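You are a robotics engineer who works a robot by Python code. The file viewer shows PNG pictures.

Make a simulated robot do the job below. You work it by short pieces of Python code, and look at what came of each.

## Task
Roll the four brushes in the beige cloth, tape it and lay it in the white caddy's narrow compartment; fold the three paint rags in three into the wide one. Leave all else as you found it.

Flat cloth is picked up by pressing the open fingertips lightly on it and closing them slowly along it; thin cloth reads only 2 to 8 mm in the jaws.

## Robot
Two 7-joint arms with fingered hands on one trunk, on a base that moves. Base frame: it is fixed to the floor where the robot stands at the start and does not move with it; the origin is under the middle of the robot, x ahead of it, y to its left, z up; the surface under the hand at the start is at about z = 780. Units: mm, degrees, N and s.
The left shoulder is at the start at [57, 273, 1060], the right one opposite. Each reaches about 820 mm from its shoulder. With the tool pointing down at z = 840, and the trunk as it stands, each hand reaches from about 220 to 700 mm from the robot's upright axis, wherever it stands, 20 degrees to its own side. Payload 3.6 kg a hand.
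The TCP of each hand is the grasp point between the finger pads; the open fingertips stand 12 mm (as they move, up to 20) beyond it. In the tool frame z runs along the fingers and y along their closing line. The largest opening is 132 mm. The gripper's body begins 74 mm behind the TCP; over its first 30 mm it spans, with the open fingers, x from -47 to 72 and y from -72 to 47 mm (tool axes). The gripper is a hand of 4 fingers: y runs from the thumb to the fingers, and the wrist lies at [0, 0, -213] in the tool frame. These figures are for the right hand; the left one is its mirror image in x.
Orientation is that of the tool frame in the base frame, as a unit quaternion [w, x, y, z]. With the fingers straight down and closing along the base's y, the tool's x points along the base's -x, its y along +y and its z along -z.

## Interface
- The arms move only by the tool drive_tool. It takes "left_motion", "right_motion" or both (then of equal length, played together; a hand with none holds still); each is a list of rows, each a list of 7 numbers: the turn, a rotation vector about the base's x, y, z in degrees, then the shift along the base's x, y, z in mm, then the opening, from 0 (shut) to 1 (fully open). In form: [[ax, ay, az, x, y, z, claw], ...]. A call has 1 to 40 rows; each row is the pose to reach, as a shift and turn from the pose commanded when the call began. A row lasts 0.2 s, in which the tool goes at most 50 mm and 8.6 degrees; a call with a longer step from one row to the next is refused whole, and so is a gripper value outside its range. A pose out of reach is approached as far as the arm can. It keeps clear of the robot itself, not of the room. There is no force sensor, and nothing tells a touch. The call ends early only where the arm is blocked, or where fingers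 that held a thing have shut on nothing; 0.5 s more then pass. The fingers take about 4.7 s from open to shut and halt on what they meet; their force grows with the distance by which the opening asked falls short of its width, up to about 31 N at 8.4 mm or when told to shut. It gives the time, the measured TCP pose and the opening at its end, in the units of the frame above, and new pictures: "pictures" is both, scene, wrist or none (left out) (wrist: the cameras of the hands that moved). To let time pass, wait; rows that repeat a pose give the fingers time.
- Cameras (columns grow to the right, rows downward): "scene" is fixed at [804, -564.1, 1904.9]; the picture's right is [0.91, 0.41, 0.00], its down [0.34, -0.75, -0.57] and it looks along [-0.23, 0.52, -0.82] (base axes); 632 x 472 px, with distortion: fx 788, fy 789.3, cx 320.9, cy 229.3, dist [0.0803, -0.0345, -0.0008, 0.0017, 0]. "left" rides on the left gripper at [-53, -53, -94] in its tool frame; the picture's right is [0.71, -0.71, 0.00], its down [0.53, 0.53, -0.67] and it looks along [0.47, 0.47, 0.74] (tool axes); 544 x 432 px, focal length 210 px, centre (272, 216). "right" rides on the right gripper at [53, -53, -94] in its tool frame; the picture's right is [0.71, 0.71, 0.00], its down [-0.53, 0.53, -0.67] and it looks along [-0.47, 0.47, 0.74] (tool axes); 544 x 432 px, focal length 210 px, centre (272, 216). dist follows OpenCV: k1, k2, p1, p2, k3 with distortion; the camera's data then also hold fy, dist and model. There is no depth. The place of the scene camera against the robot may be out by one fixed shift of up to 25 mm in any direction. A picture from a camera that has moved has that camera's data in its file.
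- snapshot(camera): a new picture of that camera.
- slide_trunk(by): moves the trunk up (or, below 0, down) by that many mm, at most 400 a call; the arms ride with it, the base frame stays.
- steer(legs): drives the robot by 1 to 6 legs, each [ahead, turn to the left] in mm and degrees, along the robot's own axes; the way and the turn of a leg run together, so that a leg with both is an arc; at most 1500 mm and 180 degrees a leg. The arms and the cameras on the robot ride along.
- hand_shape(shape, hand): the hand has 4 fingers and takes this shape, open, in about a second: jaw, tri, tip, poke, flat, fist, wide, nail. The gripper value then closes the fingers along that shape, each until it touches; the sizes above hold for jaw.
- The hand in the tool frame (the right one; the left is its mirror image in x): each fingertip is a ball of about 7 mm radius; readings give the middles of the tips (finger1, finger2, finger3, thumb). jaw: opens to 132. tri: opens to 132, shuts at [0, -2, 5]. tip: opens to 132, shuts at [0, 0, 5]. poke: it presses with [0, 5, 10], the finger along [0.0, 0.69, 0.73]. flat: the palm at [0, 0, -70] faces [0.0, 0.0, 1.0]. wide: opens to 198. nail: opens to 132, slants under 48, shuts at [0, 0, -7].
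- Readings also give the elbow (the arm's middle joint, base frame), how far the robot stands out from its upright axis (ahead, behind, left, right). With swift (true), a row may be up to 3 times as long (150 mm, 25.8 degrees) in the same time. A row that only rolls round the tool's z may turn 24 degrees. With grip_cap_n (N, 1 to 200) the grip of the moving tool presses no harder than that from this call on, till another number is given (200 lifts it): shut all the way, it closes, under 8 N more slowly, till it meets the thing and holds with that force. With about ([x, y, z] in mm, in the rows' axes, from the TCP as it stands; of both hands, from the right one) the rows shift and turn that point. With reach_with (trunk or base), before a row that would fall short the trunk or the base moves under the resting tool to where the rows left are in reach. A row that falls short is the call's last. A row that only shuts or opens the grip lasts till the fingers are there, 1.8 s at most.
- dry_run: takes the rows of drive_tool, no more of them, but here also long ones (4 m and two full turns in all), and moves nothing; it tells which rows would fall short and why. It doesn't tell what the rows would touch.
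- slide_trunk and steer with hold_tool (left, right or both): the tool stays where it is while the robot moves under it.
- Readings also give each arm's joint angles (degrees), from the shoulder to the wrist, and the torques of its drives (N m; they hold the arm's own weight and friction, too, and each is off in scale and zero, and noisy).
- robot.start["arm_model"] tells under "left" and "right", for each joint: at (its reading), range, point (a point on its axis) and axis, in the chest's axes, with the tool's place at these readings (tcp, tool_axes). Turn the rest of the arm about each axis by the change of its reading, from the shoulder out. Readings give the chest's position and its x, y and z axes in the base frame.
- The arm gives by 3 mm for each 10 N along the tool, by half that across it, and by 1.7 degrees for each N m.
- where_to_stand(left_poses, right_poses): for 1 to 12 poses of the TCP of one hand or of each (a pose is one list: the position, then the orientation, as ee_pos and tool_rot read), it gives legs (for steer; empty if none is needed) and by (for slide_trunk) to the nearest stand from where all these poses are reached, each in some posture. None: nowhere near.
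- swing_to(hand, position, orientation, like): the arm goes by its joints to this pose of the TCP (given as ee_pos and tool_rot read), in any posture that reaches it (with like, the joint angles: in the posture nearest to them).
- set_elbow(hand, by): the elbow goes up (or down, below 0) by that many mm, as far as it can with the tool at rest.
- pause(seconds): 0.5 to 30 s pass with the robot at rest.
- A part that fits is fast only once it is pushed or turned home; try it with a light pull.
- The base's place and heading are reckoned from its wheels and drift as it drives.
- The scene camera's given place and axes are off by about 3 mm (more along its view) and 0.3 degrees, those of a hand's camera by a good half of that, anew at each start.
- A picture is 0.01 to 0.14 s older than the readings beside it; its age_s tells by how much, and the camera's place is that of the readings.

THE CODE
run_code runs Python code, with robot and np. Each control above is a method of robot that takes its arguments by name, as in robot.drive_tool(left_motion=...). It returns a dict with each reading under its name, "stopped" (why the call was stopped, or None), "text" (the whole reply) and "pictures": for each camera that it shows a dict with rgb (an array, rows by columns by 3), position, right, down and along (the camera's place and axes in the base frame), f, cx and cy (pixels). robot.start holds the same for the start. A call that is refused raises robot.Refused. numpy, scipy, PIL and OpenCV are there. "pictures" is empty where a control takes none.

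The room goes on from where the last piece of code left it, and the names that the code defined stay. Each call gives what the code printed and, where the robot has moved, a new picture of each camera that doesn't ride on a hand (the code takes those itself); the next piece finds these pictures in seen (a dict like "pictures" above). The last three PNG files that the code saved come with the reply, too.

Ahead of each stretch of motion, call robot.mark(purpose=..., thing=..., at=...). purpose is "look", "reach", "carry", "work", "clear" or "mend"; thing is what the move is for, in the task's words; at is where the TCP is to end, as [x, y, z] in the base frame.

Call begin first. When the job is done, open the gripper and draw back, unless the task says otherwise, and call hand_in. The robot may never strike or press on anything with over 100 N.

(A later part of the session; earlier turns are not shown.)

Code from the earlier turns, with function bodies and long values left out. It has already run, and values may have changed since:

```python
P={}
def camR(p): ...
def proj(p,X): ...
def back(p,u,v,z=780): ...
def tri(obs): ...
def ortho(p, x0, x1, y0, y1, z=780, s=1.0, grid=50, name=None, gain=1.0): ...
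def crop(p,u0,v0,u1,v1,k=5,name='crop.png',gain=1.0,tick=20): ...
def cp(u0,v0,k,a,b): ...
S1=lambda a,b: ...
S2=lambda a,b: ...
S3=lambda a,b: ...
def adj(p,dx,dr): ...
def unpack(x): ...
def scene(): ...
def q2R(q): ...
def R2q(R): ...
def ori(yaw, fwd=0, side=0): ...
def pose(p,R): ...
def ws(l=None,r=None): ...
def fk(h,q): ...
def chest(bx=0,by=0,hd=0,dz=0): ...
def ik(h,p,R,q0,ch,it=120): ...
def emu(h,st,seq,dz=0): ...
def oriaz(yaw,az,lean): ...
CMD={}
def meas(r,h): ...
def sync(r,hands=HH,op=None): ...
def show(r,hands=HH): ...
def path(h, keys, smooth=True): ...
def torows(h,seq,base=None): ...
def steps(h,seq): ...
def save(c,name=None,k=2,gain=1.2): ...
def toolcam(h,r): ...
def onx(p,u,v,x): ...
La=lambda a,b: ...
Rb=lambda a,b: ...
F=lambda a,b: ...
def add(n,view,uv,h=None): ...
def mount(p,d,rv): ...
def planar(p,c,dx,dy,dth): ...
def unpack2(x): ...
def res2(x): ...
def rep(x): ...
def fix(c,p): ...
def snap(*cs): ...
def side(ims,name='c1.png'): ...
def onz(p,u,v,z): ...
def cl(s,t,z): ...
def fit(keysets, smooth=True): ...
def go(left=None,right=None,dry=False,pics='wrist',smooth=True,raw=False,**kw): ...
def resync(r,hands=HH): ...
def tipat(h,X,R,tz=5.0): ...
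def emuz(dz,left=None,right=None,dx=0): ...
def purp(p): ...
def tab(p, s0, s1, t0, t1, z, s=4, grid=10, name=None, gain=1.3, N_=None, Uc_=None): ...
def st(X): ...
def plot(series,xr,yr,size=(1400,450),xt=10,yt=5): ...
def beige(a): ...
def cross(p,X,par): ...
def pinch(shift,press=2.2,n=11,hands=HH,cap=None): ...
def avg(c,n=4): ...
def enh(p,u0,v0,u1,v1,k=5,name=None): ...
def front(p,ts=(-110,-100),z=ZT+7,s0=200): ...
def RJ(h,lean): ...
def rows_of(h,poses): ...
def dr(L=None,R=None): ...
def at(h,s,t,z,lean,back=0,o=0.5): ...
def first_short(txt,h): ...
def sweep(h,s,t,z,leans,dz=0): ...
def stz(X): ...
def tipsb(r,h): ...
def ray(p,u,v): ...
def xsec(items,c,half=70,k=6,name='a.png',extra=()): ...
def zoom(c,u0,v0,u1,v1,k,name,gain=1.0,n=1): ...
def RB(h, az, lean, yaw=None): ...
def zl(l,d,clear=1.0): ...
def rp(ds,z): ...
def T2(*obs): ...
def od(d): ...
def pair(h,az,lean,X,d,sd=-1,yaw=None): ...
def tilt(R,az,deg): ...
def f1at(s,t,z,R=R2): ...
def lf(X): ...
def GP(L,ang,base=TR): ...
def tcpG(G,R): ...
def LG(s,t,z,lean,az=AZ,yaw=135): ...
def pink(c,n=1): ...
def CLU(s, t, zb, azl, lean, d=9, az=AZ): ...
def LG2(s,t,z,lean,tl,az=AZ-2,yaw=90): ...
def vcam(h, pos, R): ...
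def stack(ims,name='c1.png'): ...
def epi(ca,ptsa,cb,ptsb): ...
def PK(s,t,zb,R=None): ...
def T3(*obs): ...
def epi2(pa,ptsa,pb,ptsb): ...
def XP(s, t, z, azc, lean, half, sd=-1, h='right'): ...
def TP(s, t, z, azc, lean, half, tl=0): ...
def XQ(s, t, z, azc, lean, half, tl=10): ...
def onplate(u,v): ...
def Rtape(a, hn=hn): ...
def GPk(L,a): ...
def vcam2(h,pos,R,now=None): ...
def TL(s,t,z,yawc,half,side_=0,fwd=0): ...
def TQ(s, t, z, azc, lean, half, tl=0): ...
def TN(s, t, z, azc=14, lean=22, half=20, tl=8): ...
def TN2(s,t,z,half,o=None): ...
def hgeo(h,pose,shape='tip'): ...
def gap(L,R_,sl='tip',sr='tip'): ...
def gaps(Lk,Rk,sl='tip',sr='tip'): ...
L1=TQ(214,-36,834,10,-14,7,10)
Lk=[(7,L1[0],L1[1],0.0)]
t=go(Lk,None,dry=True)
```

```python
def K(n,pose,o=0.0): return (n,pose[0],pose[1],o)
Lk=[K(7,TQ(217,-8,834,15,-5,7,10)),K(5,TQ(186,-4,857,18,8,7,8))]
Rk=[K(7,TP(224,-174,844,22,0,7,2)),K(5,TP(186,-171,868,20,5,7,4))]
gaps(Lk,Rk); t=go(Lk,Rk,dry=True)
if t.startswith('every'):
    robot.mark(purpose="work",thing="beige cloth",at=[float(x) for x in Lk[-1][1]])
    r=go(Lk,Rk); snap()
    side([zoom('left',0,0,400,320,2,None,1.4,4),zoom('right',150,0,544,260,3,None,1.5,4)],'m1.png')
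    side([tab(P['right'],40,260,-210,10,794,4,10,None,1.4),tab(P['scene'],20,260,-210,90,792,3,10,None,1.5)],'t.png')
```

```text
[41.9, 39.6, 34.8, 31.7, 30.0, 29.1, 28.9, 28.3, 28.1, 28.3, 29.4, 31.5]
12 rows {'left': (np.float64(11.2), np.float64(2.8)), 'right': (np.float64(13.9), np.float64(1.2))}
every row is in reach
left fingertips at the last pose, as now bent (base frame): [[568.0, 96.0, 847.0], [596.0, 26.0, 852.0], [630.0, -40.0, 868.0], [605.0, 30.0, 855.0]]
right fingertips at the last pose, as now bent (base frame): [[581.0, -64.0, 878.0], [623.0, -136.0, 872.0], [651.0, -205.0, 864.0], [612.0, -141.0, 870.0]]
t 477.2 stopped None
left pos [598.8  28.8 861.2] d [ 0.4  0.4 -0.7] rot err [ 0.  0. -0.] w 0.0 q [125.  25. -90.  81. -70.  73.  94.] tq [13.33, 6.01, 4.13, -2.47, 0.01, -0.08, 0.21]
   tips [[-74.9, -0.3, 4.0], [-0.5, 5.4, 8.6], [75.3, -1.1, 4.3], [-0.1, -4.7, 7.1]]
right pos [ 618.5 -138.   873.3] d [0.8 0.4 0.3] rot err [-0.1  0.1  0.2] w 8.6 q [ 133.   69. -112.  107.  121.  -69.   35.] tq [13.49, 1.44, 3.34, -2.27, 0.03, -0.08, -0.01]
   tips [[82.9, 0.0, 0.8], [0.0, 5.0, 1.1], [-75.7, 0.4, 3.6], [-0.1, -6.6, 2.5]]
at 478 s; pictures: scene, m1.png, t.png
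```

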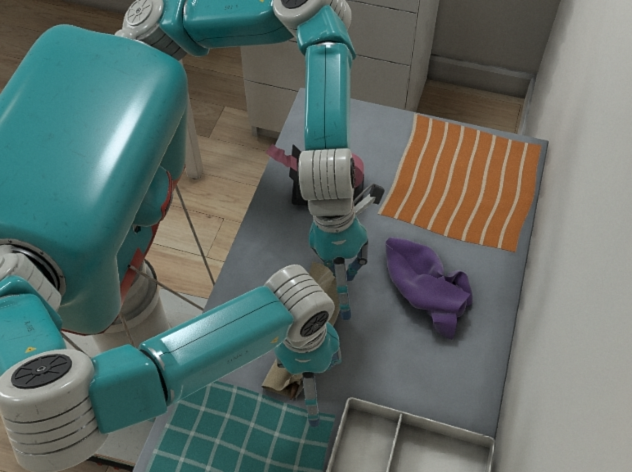

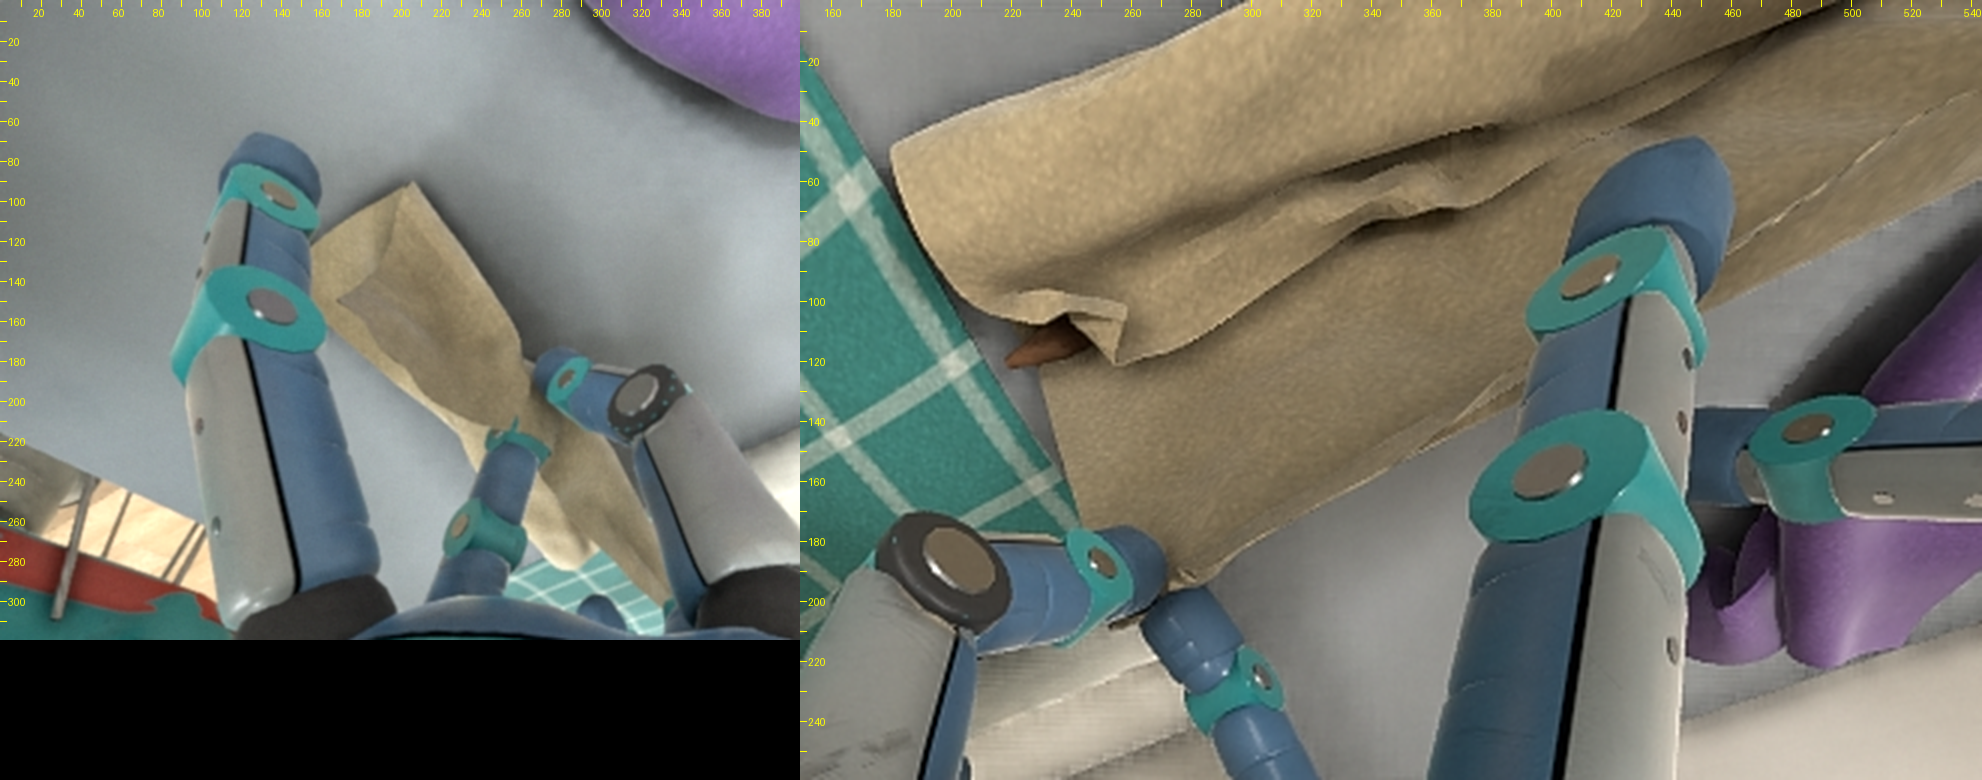

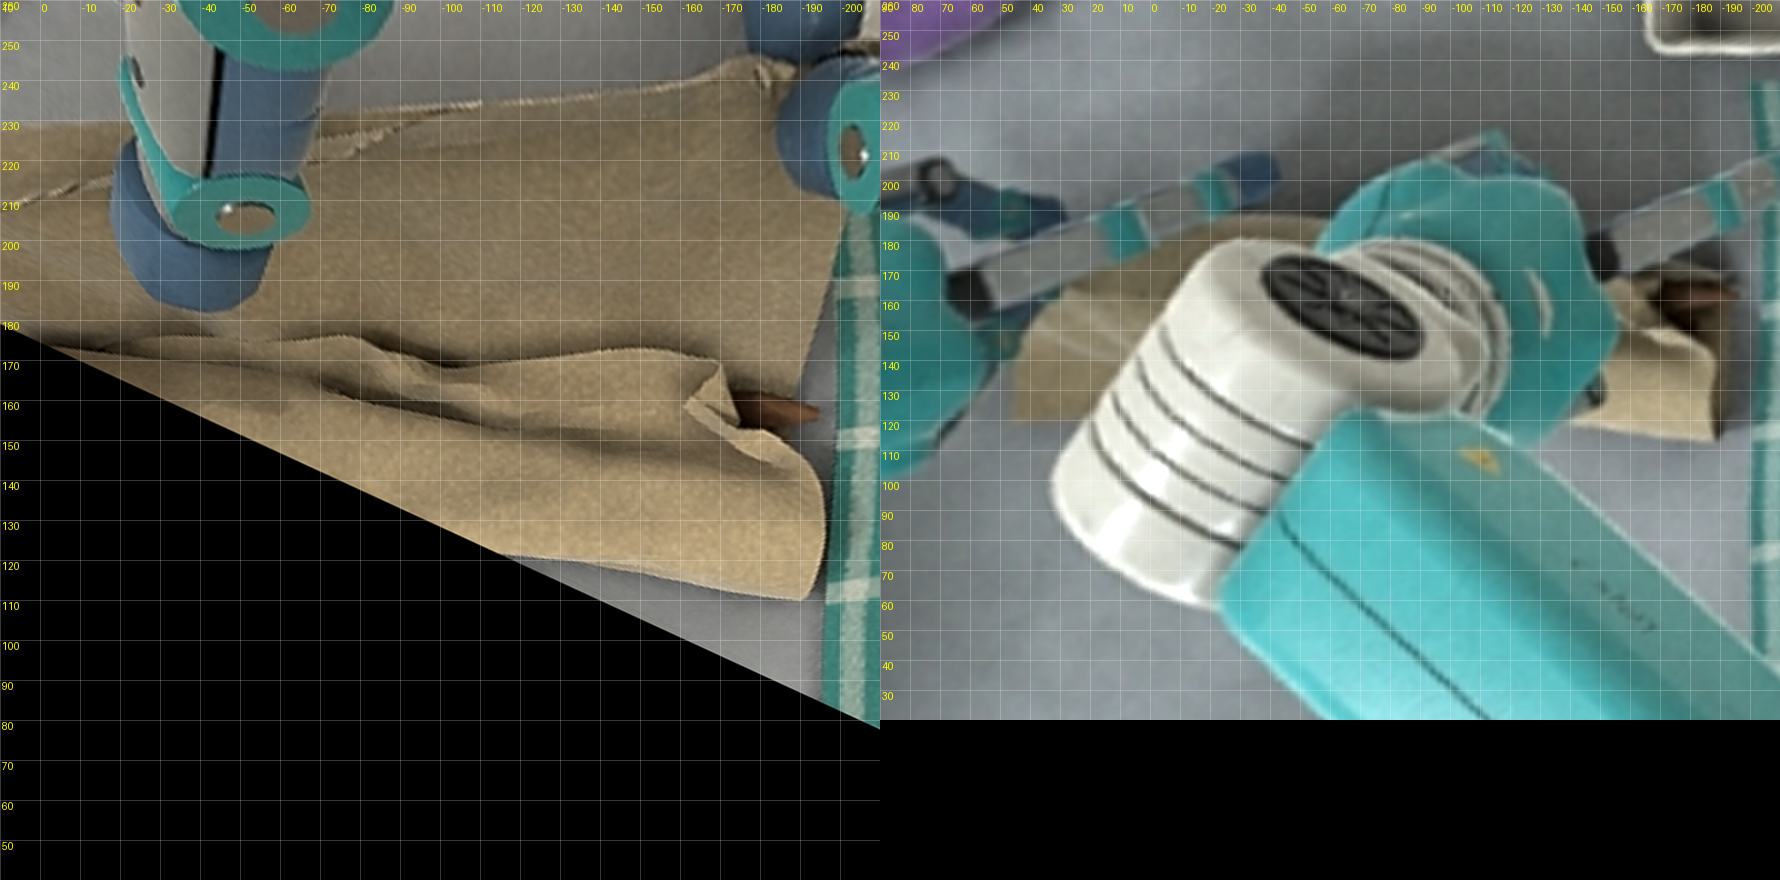

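```python
Lk=[K(5,TQ(160,2,872,18,16,7,8))]
Rk=[K(5,TP(156,-164,884,20,10,7,4))]
gaps(Lk,Rk); t=go(Lk,Rk,dry=True)
if t.startswith('every'):
    robot.mark(purpose="work",thing="beige cloth",at=[float(x) for x in Lk[-1][1]])
    r=go(Lk,Rk); snap()
    side([zoom('left',0,0,400,320,2,None,1.4,4),zoom('right',150,0,544,260,3,None,1.5,4)],'m1.png')
    side([tab(P['right'],40,260,-210,10,794,4,10,None,1.4),tab(P['scene'],20,260,-210,90,792,3,10,None,1.5)],'t.png')
```

```text
[31.4, 31.3, 31.1, 30.9, 30.5]
5 rows {'left': (np.float64(6.2), np.float64(1.6)), 'right': (np.float64(7.0), np.float64(1.0))}
every row is in reach
left fingertips at the last pose, as now bent (base frame): [[542.0, 99.0, 862.0], [570.0, 29.0, 866.0], [603.0, -37.0, 883.0], [578.0, 33.0, 871.0]]
right fingertips at the last pose, as now bent (base frame): [[550.0, -61.0, 894.0], [592.0, -132.0, 888.0], [621.0, -201.0, 880.0], [581.0, -137.0, 885.0]]
t 479.1 stopped None
left pos [571.6  31.3 876.5] d [ 0.4  0.1 -0.3] rot err [-0.2  0.  -0. ] w 0.0 q [131.  28. -92.  93. -75.  71. 106.] tq [12.24, 5.01, 4.14, -2.82, -0.12, -0.01, 0.15]
   tips [[-74.9, -0.3, 4.0], [-0.5, 5.4, 8.6], [75.3, -1.1, 4.3], [-0.1, -4.7, 7.1]]
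right pos [ 587.2 -134.8  889.4] d [0.5 0.2 0.5] rot err [-0.   0.3  0.3] w 8.6 q [ 138.   74. -113.  117.  118.  -66.   42.] tq [11.57, -0.03, 3.08, -2.5, 0.09, 0.06, -0.02]
   tips [[82.9, 0.0, 0.8], [0.0, 5.0, 1.1], [-75.7, 0.4, 3.6], [-0.1, -6.6, 2.5]]
at 480 s; pictures: scene, m1.png, t.png
```

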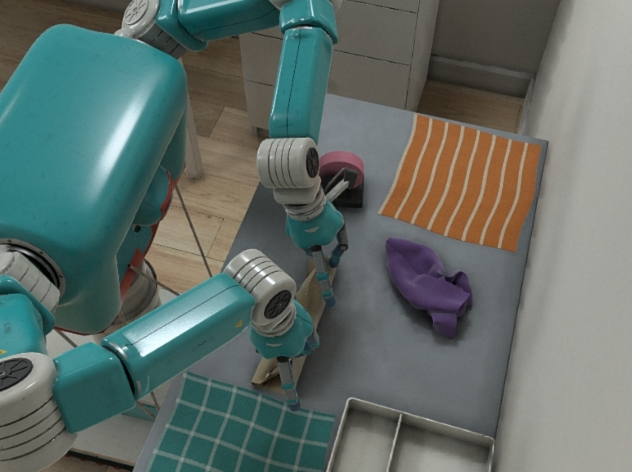

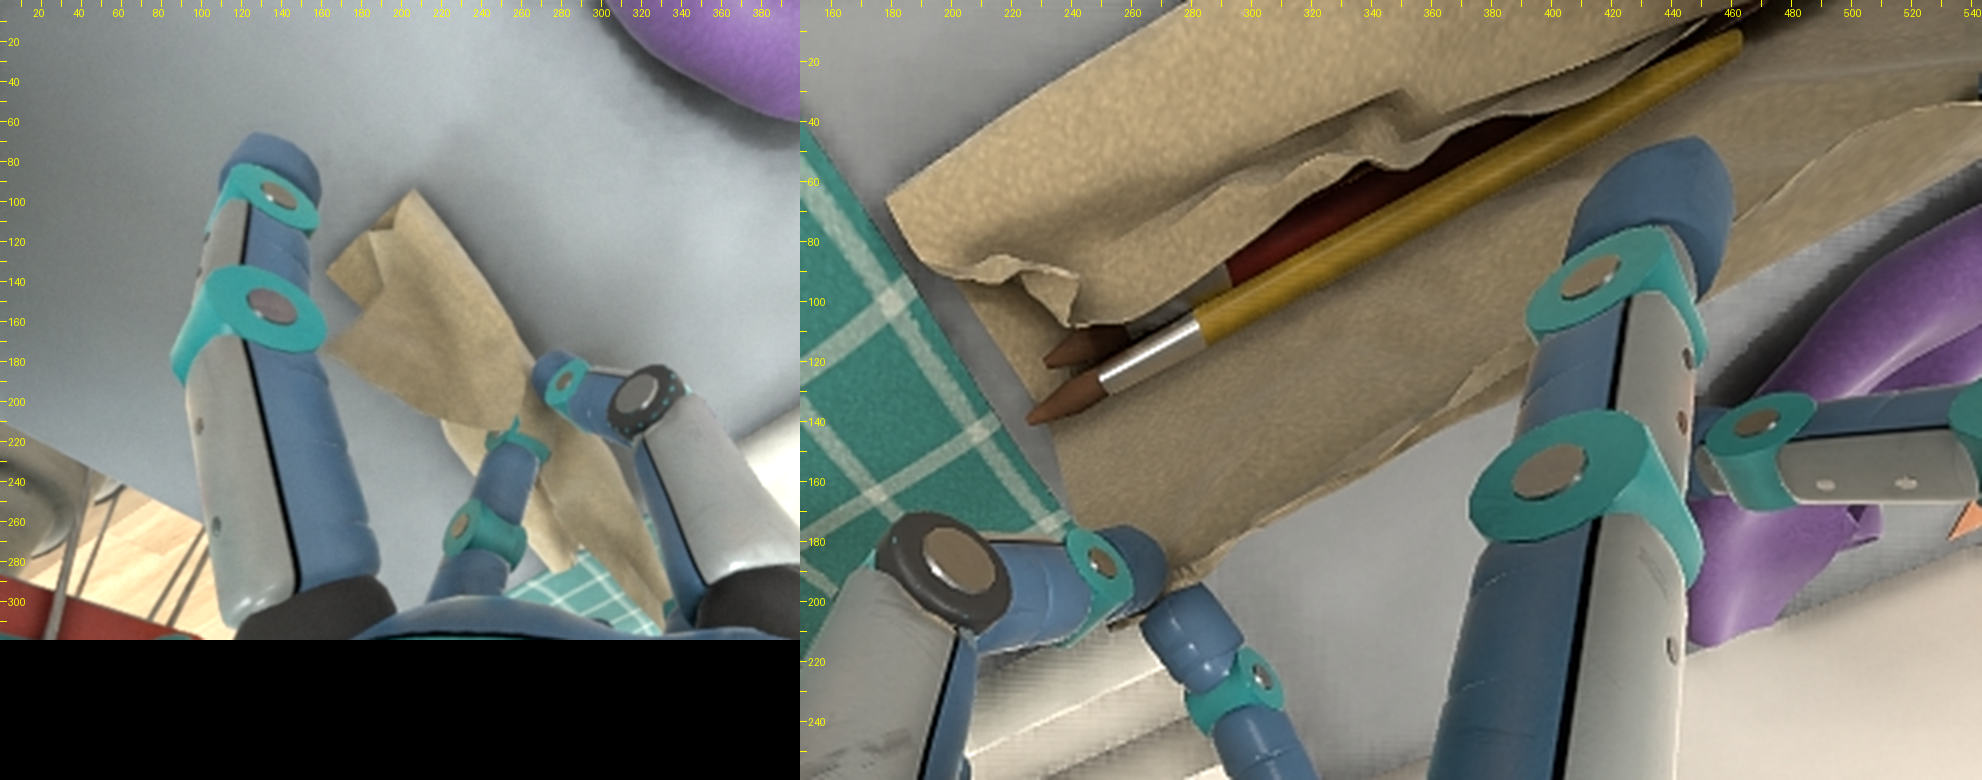

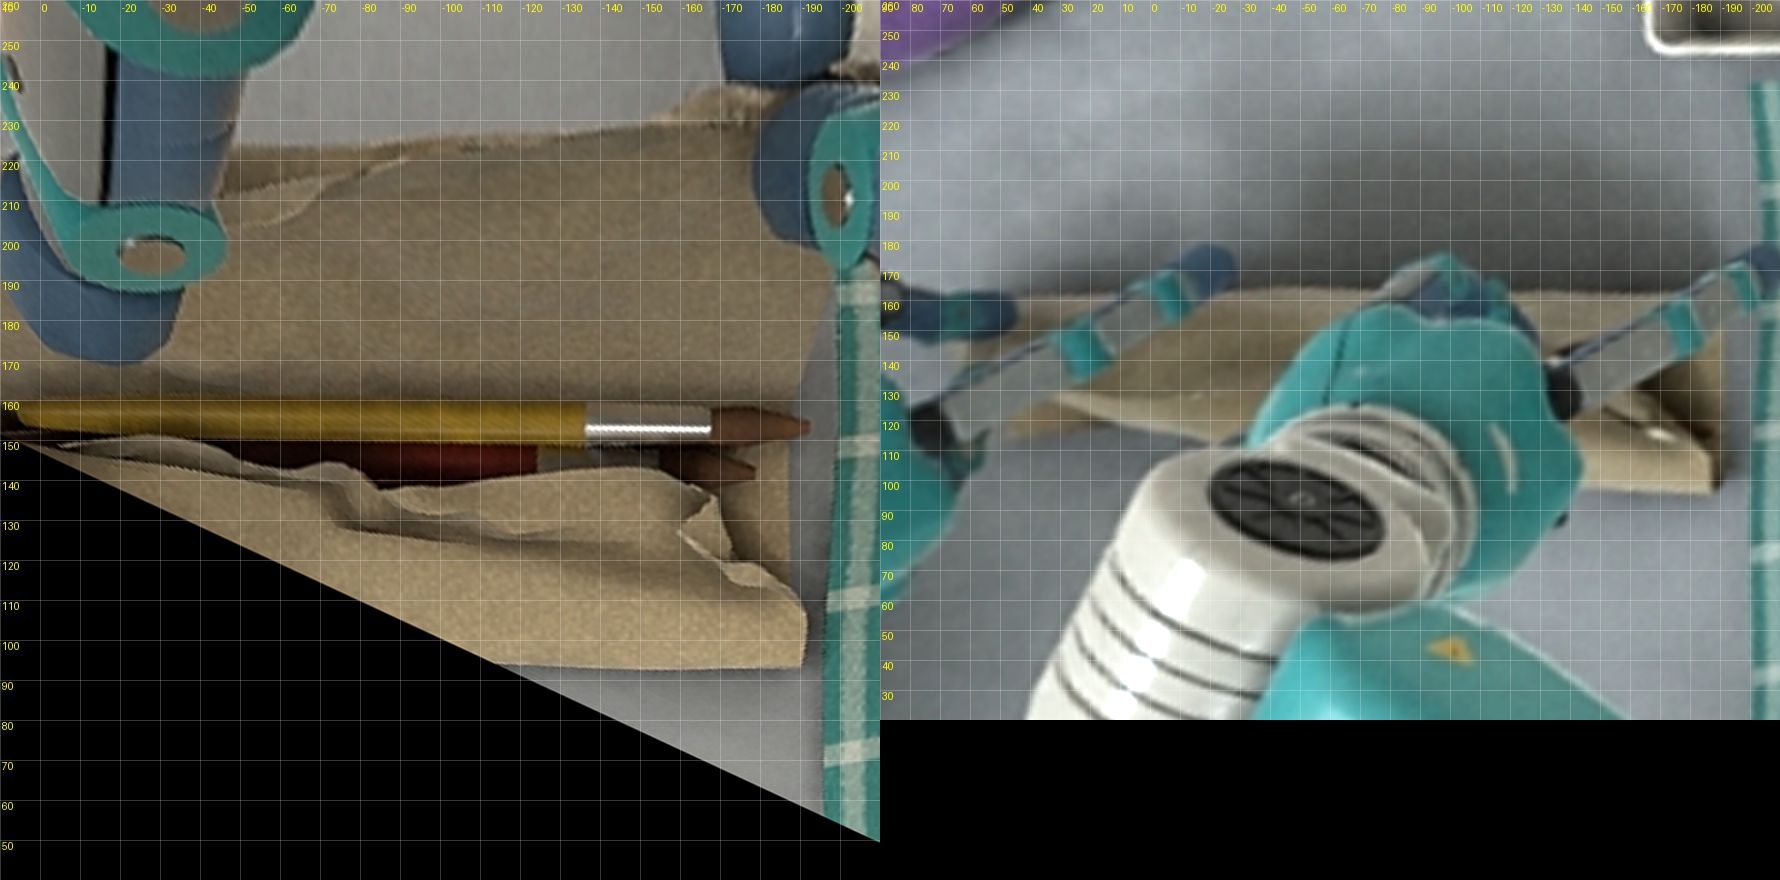

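```python
Lk=[K(4,TQ(122,2,856,17,24,7,8)),K(3,TQ(101,2,834,16,30,7,8)),K(3,TQ(94,2,817,15,32,7,8))]
Rk=[K(4,TP(115,-164,865,19,14,7,4)),K(3,TP(90,-164,839,17,17,7,4)),K(3,TP(81,-164,817,15,18,7,4))]
gaps(Lk,Rk); t=go(Lk,Rk,dry=True)
if t.startswith('every'):
    robot.mark(purpose="work",thing="beige cloth",at=[float(x) for x in Lk[-1][1]])
    r=go(Lk,Rk); snap()
    side([zoom('left',0,0,480,320,2,None,1.4,4),zoom('right',150,0,544,300,3,None,1.5,4)],'m1.png')
    side([tab(P['right'],20,240,-210,10,797,4,10,None,1.4),tab(P['scene'],20,260,-210,90,795,3,10,None,1.5)],'t.png')
```

```text
[29.2, 28.1, 27.2, 26.4, 25.3, 24.4, 23.4, 23.1, 22.7, 22.3]
10 rows {'left': (np.float64(11.2), np.float64(2.0)), 'right': (np.float64(13.1), np.float64(1.2))}
every row is in reach
left fingertips at the last pose, as now bent (base frame): [[480.0, 93.0, 807.0], [506.0, 22.0, 810.0], [534.0, -46.0, 828.0], [510.0, 25.0, 817.0]]
right fingertips at the last pose, as now bent (base frame): [[482.0, -66.0, 827.0], [517.0, -141.0, 822.0], [540.0, -212.0, 813.0], [506.0, -145.0, 817.0]]
t 485.5 stopped None
left pos [504.2  22.8 820.8] d [-0.3 -0.5 -0.4] rot err [-0.2  0.1 -0.3] w 0.0 q [138.  20. -99. 114. -94.  67. 137.] tq [9.9, 6.59, 3.79, -2.28, -0.21, 0.2, 0.04]
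   tips [[-74.9, -0.3, 4.0], [-0.6, 6.7, 9.9], [75.3, -1.1, 4.3], [-0.3, -3.5, 6.6]]
right pos [ 512.  -143.2  822.5] d [0.5 0.3 0.8] rot err [0.2 0.1 0.1] w 8.6 q [ 144.   78. -126.  144.   92.  -50.   76.] tq [8.68, -2.04, 2.37, -1.46, -0.08, 0.09, 0.08]
   tips [[82.9, 0.0, 0.8], [0.0, 5.0, 1.1], [-75.7, 0.4, 3.6], [-0.1, -6.6, 2.5]]
at 487 s; pictures: scene, t.png
```

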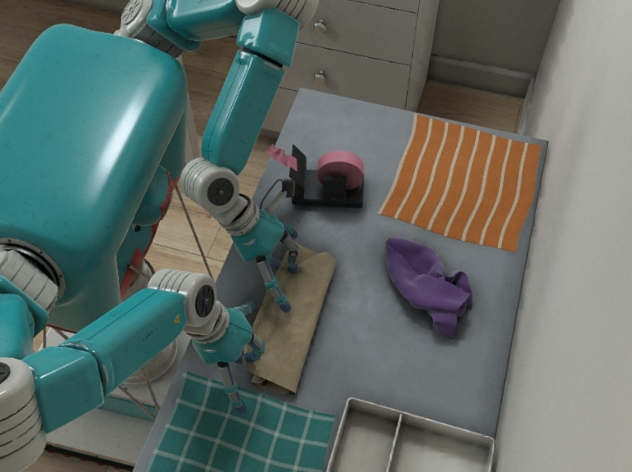

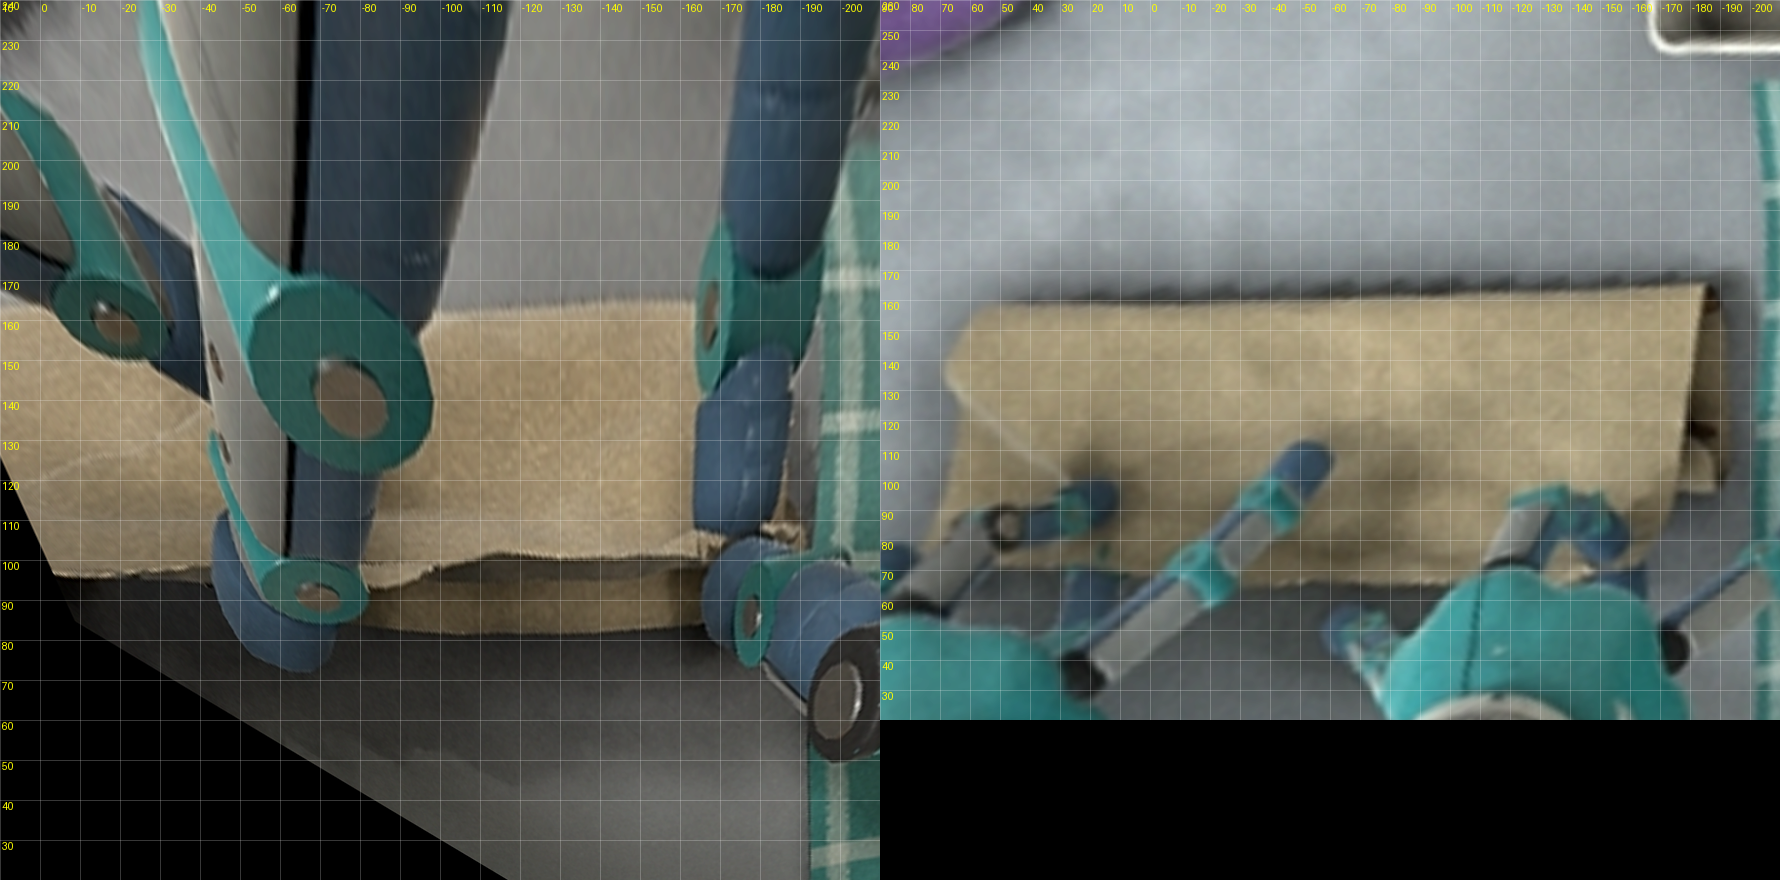

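View /workdir/runs/start0/m1.png

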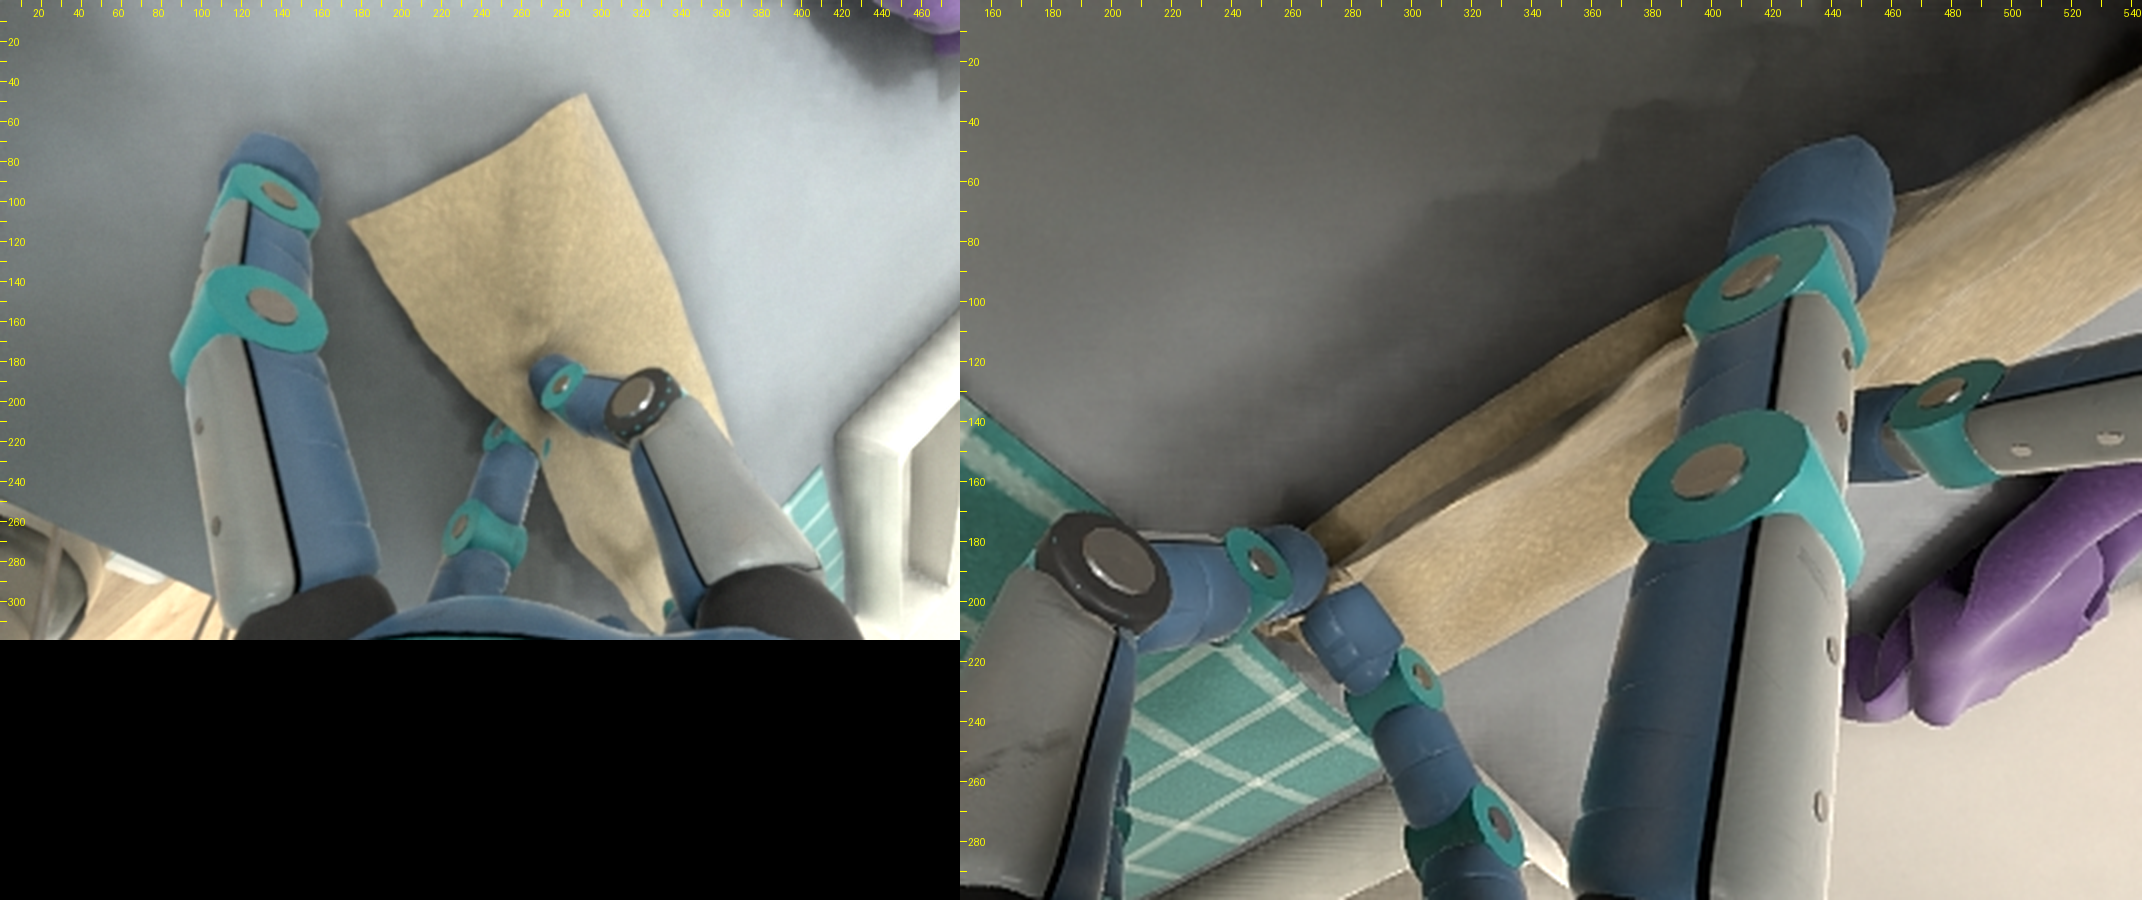

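```python
zoom('scene',225,340,325,410,12,'sc.png',1.8,10)
print(stz(P['right']['position']).round(), stz(P['left']['position']).round())
```

```text
[  -7. -141.  898.] [ 69.  67. 920.]
at 490 s; pictures: sc.png
```

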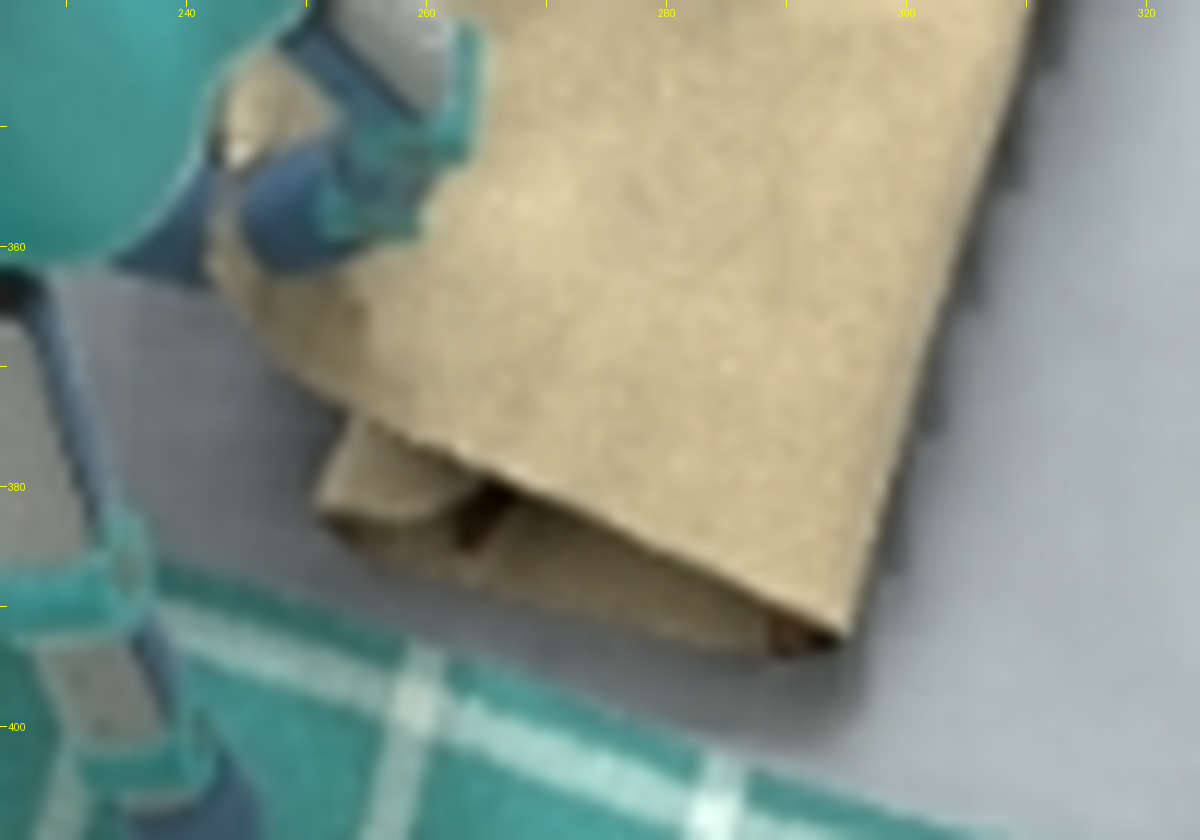

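```python
def lerp(a,b,f): return a+(b-a)*f
def sm(f): f=min(max(f,0),1); return f*f*(3-2*f)
pl=CMD['left'][0]+CMD['left'][1].apply([0,7,5]); pr=CMD['right'][0]+CMD['right'][1].apply([0,-7,5])
print(stz(pl),stz(pr))
nl=stz(pl); nr=stz(pr)
Lr=[];Rr_=[]
n1=15
for i in range(1,n1+1):
    f=i/n1; g=sm((i-2)/(n1-2))
    Lr.append(TN(lerp(nl[0],85,g),lerp(nl[1],-12,g),lerp(nl[2],797,g),lerp(15,14,f),lerp(32,20,f),lerp(7,47,f),lerp(8,6,f)))
    Rr_.append(XQ(lerp(nr[0],81,g),lerp(nr[1],-155,g),lerp(nr[2],797,g),lerp(15,14,f),lerp(18,19,f),lerp(7,50,f),lerp(4,5,f)))
for f in (0.2,0.45,0.7,0.9,1):
    Lr.append(TN(85,-12,lerp(797,792.5,f),14,lerp(20,0,f),47,6))
    Rr_.append(XQ(81,-155,lerp(797,791.3,f),14,lerp(19,0,f),50,5))
print([gap(l,r)[0] for l,r in zip(Lr,Rr_)])
for l,r_ in list(zip(Lr,Rr_))[4::2]+[(Lr[-1],Rr_[-1])]:
    print(stz(l[0]+l[1].apply([0,-(7+66*l[2]),5])).round(), stz(r_[0]+r_[1].apply([0,(7+66*r_[2]),5])).round(),
      [stz(q[0]+q[1].apply([x,0,-7])).round() for q in (l,r_) for x in (-94,94)])
t=go(Lr,Rr_,dry=True,raw=True)
```

```text
[ 88.39955534  -0.03509963 813.32666512] [  74.53039603 -165.57731073  814.84215029]
[22.7, 23.1, 23.1, 22.6, 21.6, 20.3, 18.8, 17.3, 15.6, 14.0, 12.6, 11.4, 10.6, 10.2, 10.4, 11.4, 12.3, 12.8, 12.9, 13.0]
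[122.  10. 830.] [ 115. -155.  826.] [array([ 76.,  94., 819.]), array([123., -86., 843.]), array([ 115., -252.,  823.]), array([ 68., -71., 838.])]
[131.  10. 831.] [ 127. -150.  826.] [array([ 80.,  93., 818.]), array([127., -87., 841.]), array([ 122., -249.,  822.]), array([ 75., -67., 836.])]
[140.  10. 830.] [ 139. -146.  826.] [array([ 85.,  92., 817.]), array([131., -89., 839.]), array([ 128., -245.,  819.]), array([ 82., -64., 834.])]
[150.  10. 829.] [ 151. -141.  826.] [array([ 90.,  91., 815.]), array([136., -90., 837.]), array([ 135., -242.,  817.]), array([ 89., -60., 832.])]
[160.  11. 829.] [ 162. -138.  827.] [array([ 95.,  91., 814.]), array([141., -91., 835.]), array([ 141., -239.,  816.]), array([ 95., -58., 832.])]
[170.  13. 829.] [ 173. -135.  829.] [array([101.,  91., 814.]), array([146., -90., 834.]), array([ 146., -238.,  816.]), array([101., -56., 833.])]
[174.  12. 813.] [ 177. -133.  813.] [array([104.,  91., 806.]), array([150., -90., 825.]), array([ 150., -236.,  807.]), array([104., -55., 823.])]
[176.  11. 796.] [ 178. -131.  795.] [array([107.,  91., 797.]), array([152., -90., 816.]), array([ 152., -235.,  797.]), array([107., -53., 814.])]
[176.  11. 792.] [ 178. -131.  791.] [array([108.,  91., 795.]), array([153., -90., 814.]), array([ 152., -235.,  795.]), array([107., -53., 811.])]
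20 rows {'left': (np.float64(5.2), np.float64(5.0)), 'right': (np.float64(5.6), np.float64(4.8))}
every row is in reach
left fingertips at the last pose, as now bent (base frame): [[518.0, 95.0, 785.0], [539.0, 23.0, 787.0], [570.0, -45.0, 801.0], [547.0, 26.0, 791.0]]
right fingertips at the last pose, as now bent (base frame): [[530.0, -39.0, 803.0], [564.0, -115.0, 795.0], [585.0, -186.0, 786.0], [552.0, -119.0, 794.0]]
at 493 s; pictures: scene
```

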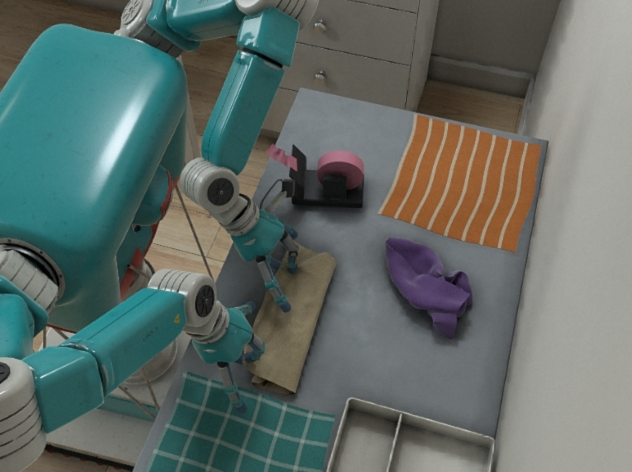

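```python
Lr=[];Rr_=[]
for i in range(1,n1+1):
    f=i/n1; g=sm((i-2)/(n1-2))
    Lr.append(TN(lerp(nl[0],86,g),lerp(nl[1],-27,g),lerp(nl[2],797,g),lerp(15,18,f),lerp(32,20,f),lerp(7,47,f),lerp(8,6,f)))
    Rr_.append(XQ(lerp(nr[0],83,g),lerp(nr[1],-163,g),lerp(nr[2],797,g),lerp(15,18,f),lerp(18,19,f),lerp(7,50,f),lerp(4,5,f)))
for f in (0.2,0.45,0.7,0.9,1):
    Lr.append(TN(86,-27,lerp(797,792.5,f),18,lerp(20,0,f),47,6))
    Rr_.append(XQ(83,-163,lerp(797,791.3,f),18,lerp(19,0,f),50,5))
G=[gap(l,r)[0] for l,r in zip(Lr,Rr_)]; print(G)
t=go(Lr,Rr_,dry=True,raw=True)
if t.startswith('every') and min(G)>9:
    robot.mark(purpose="work",thing="beige cloth",at=[float(x) for x in Lr[-1][0]])
    r=go(Lr,Rr_,raw=True); snap()
    side([zoom('left',0,0,480,320,2,None,1.4,4),zoom('right',100,0,544,320,2,None,1.5,4)],'m1.png')
    zoom('scene',215,230,365,420,5,'sc.png',1.6,4)
```

```text
[23.2, 24.2, 24.7, 24.6, 23.9, 22.7, 21.3, 19.8, 18.2, 16.8, 15.6, 14.8, 14.4, 14.6, 15.3, 16.4, 17.3, 18.0, 18.1, 18.2]
20 rows {'left': (np.float64(5.2), np.float64(5.0)), 'right': (np.float64(5.6), np.float64(4.8))}
every row is in reach
left fingertips at the last pose, as now bent (base frame): [[515.0, 81.0, 785.0], [540.0, 10.0, 787.0], [576.0, -54.0, 801.0], [548.0, 15.0, 791.0]]
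right fingertips at the last pose, as now bent (base frame): [[526.0, -46.0, 803.0], [565.0, -119.0, 795.0], [591.0, -189.0, 786.0], [554.0, -124.0, 794.0]]
t 500.2 stopped None
left pos [545.3  14.2 797.6] d [0.2 0.3 0.1] rot err [-0.2 -0.  -0.2] w 79.2 q [120.  24. -91.  89. -69.  69.  99.] tq [13.52, 4.68, 4.69, -1.61, -0.01, -0.12, 0.17]
   tips [[-95.9, -0.5, -9.0], [0.1, 46.3, 5.1], [96.1, -0.1, -9.2], [0.7, -47.3, 4.7]]
right pos [ 560.6 -120.6  797.1] d [0.2 0.6 0.8] rot err [0.1 0.3 0.2] w 85.0 q [ 131.   65. -120.  118.  119.  -57.   46.] tq [13.73, 1.96, 3.08, -1.14, -0.01, 0.02, 0.09]
   tips [[96.1, -0.2, -9.8], [0.5, 49.8, 5.4], [-95.7, -0.2, -8.6], [-0.1, -49.9, 4.2]]
at 500 s; pictures: scene, m1.png, sc.png
```

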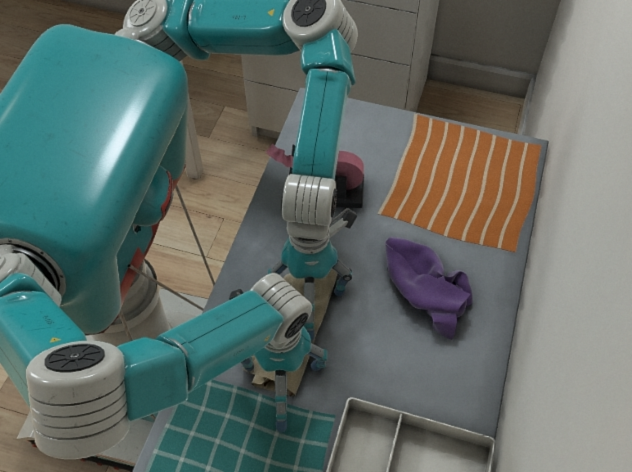

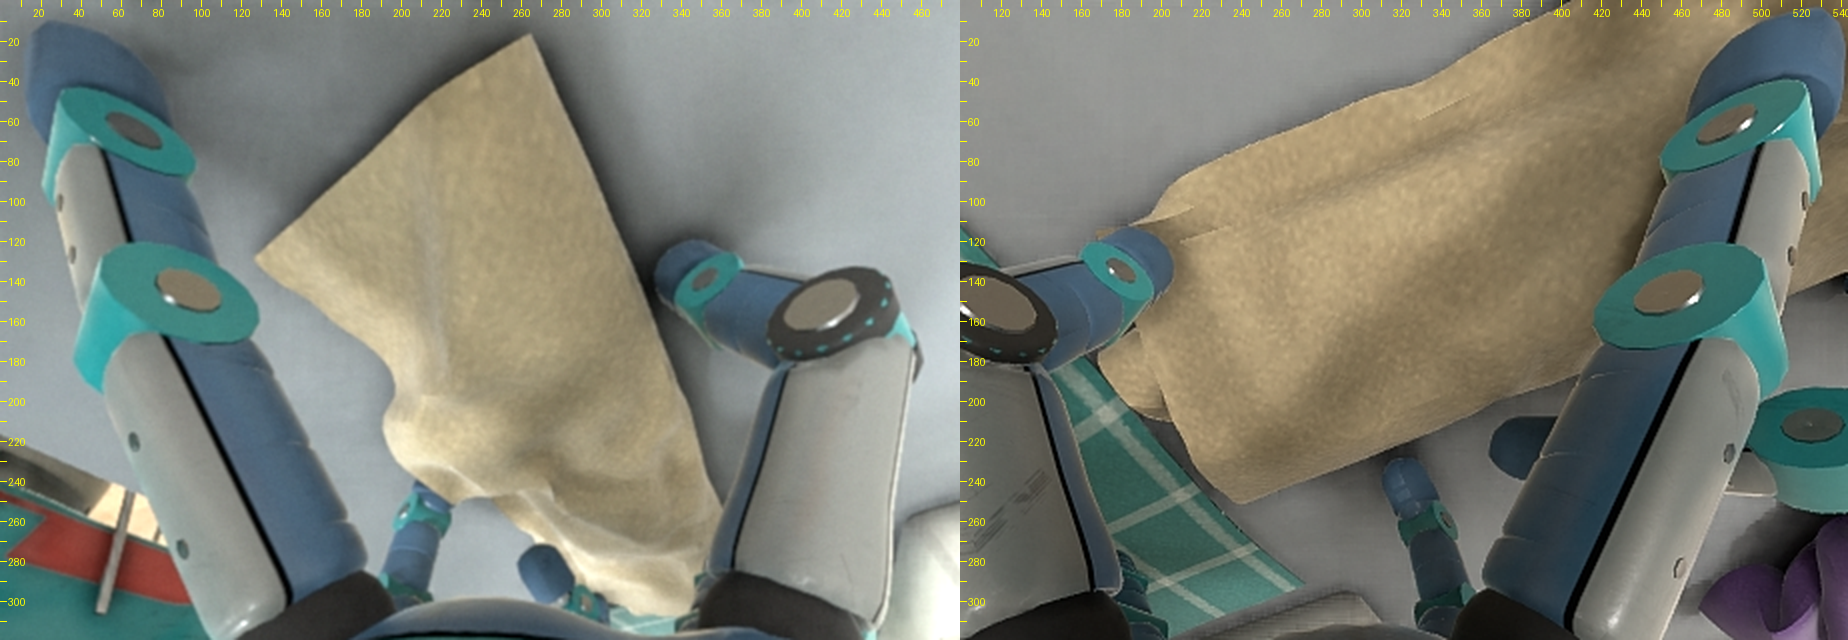

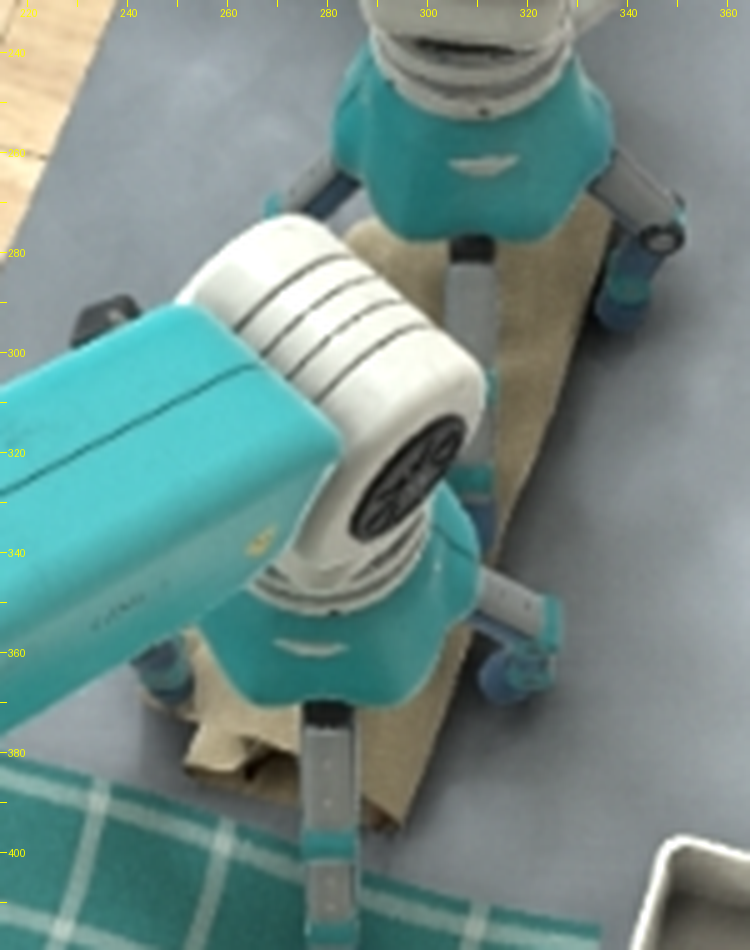

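```python
n=8
Lr=[TN(lerp(86,108,i/n),lerp(-27,-22,i/n),792.5,18,0,lerp(47,30,i/n),6) for i in range(1,n+1)]
Rr_=[XQ(lerp(83,110,i/n),lerp(-163,-157,i/n),791.3,18,0,lerp(50,30,i/n),5) for i in range(1,n+1)]
print([gap(l,r)[0] for l,r in zip(Lr,Rr_)])
robot.mark(purpose="work",thing="beige cloth",at=[float(x) for x in Lr[-1][0]])
r=go(Lr,Rr_,raw=True,grip_cap_n=8); snap()
side([zoom('left',0,0,480,320,2,None,1.4,4),zoom('right',100,0,544,320,2,None,1.5,4)],'m1.png')
zoom('scene',215,230,365,420,5,'sc.png',1.6,4)
```

```text
[18.0, 17.7, 17.5, 17.2, 17.0, 16.7, 16.5, 16.2]
t 502.4 stopped None
left pos [550.8  14.5 797.9] d [-0.1  0.2  0.4] rot err [-0.1 -0.1 -0.3] w 46.4 q [119.  24. -91.  87. -69.  69.  98.] tq [13.5, 4.85, 3.93, -2.71, 0.0, -0.05, 0.17]
   tips [[-82.2, 0.1, -0.5], [0.1, 28.6, 5.1], [88.0, 0.1, -1.9], [0.2, -29.2, 6.0]]
right pos [ 568.3 -119.9  798.4] d [-0.   0.6  2.1] rot err [0.1 0.1 0.2] w 44.9 q [ 131.   64. -120.  117.  120.  -58.   45.] tq [11.68, 1.53, 1.68, -1.59, 0.05, -0.17, -0.01]
   tips [[83.1, -0.4, 0.2], [-0.7, 24.6, 2.8], [-86.3, -0.1, -2.0], [0.3, -25.3, 4.8]]
at 502 s; pictures: scene, m1.png, sc.png
```

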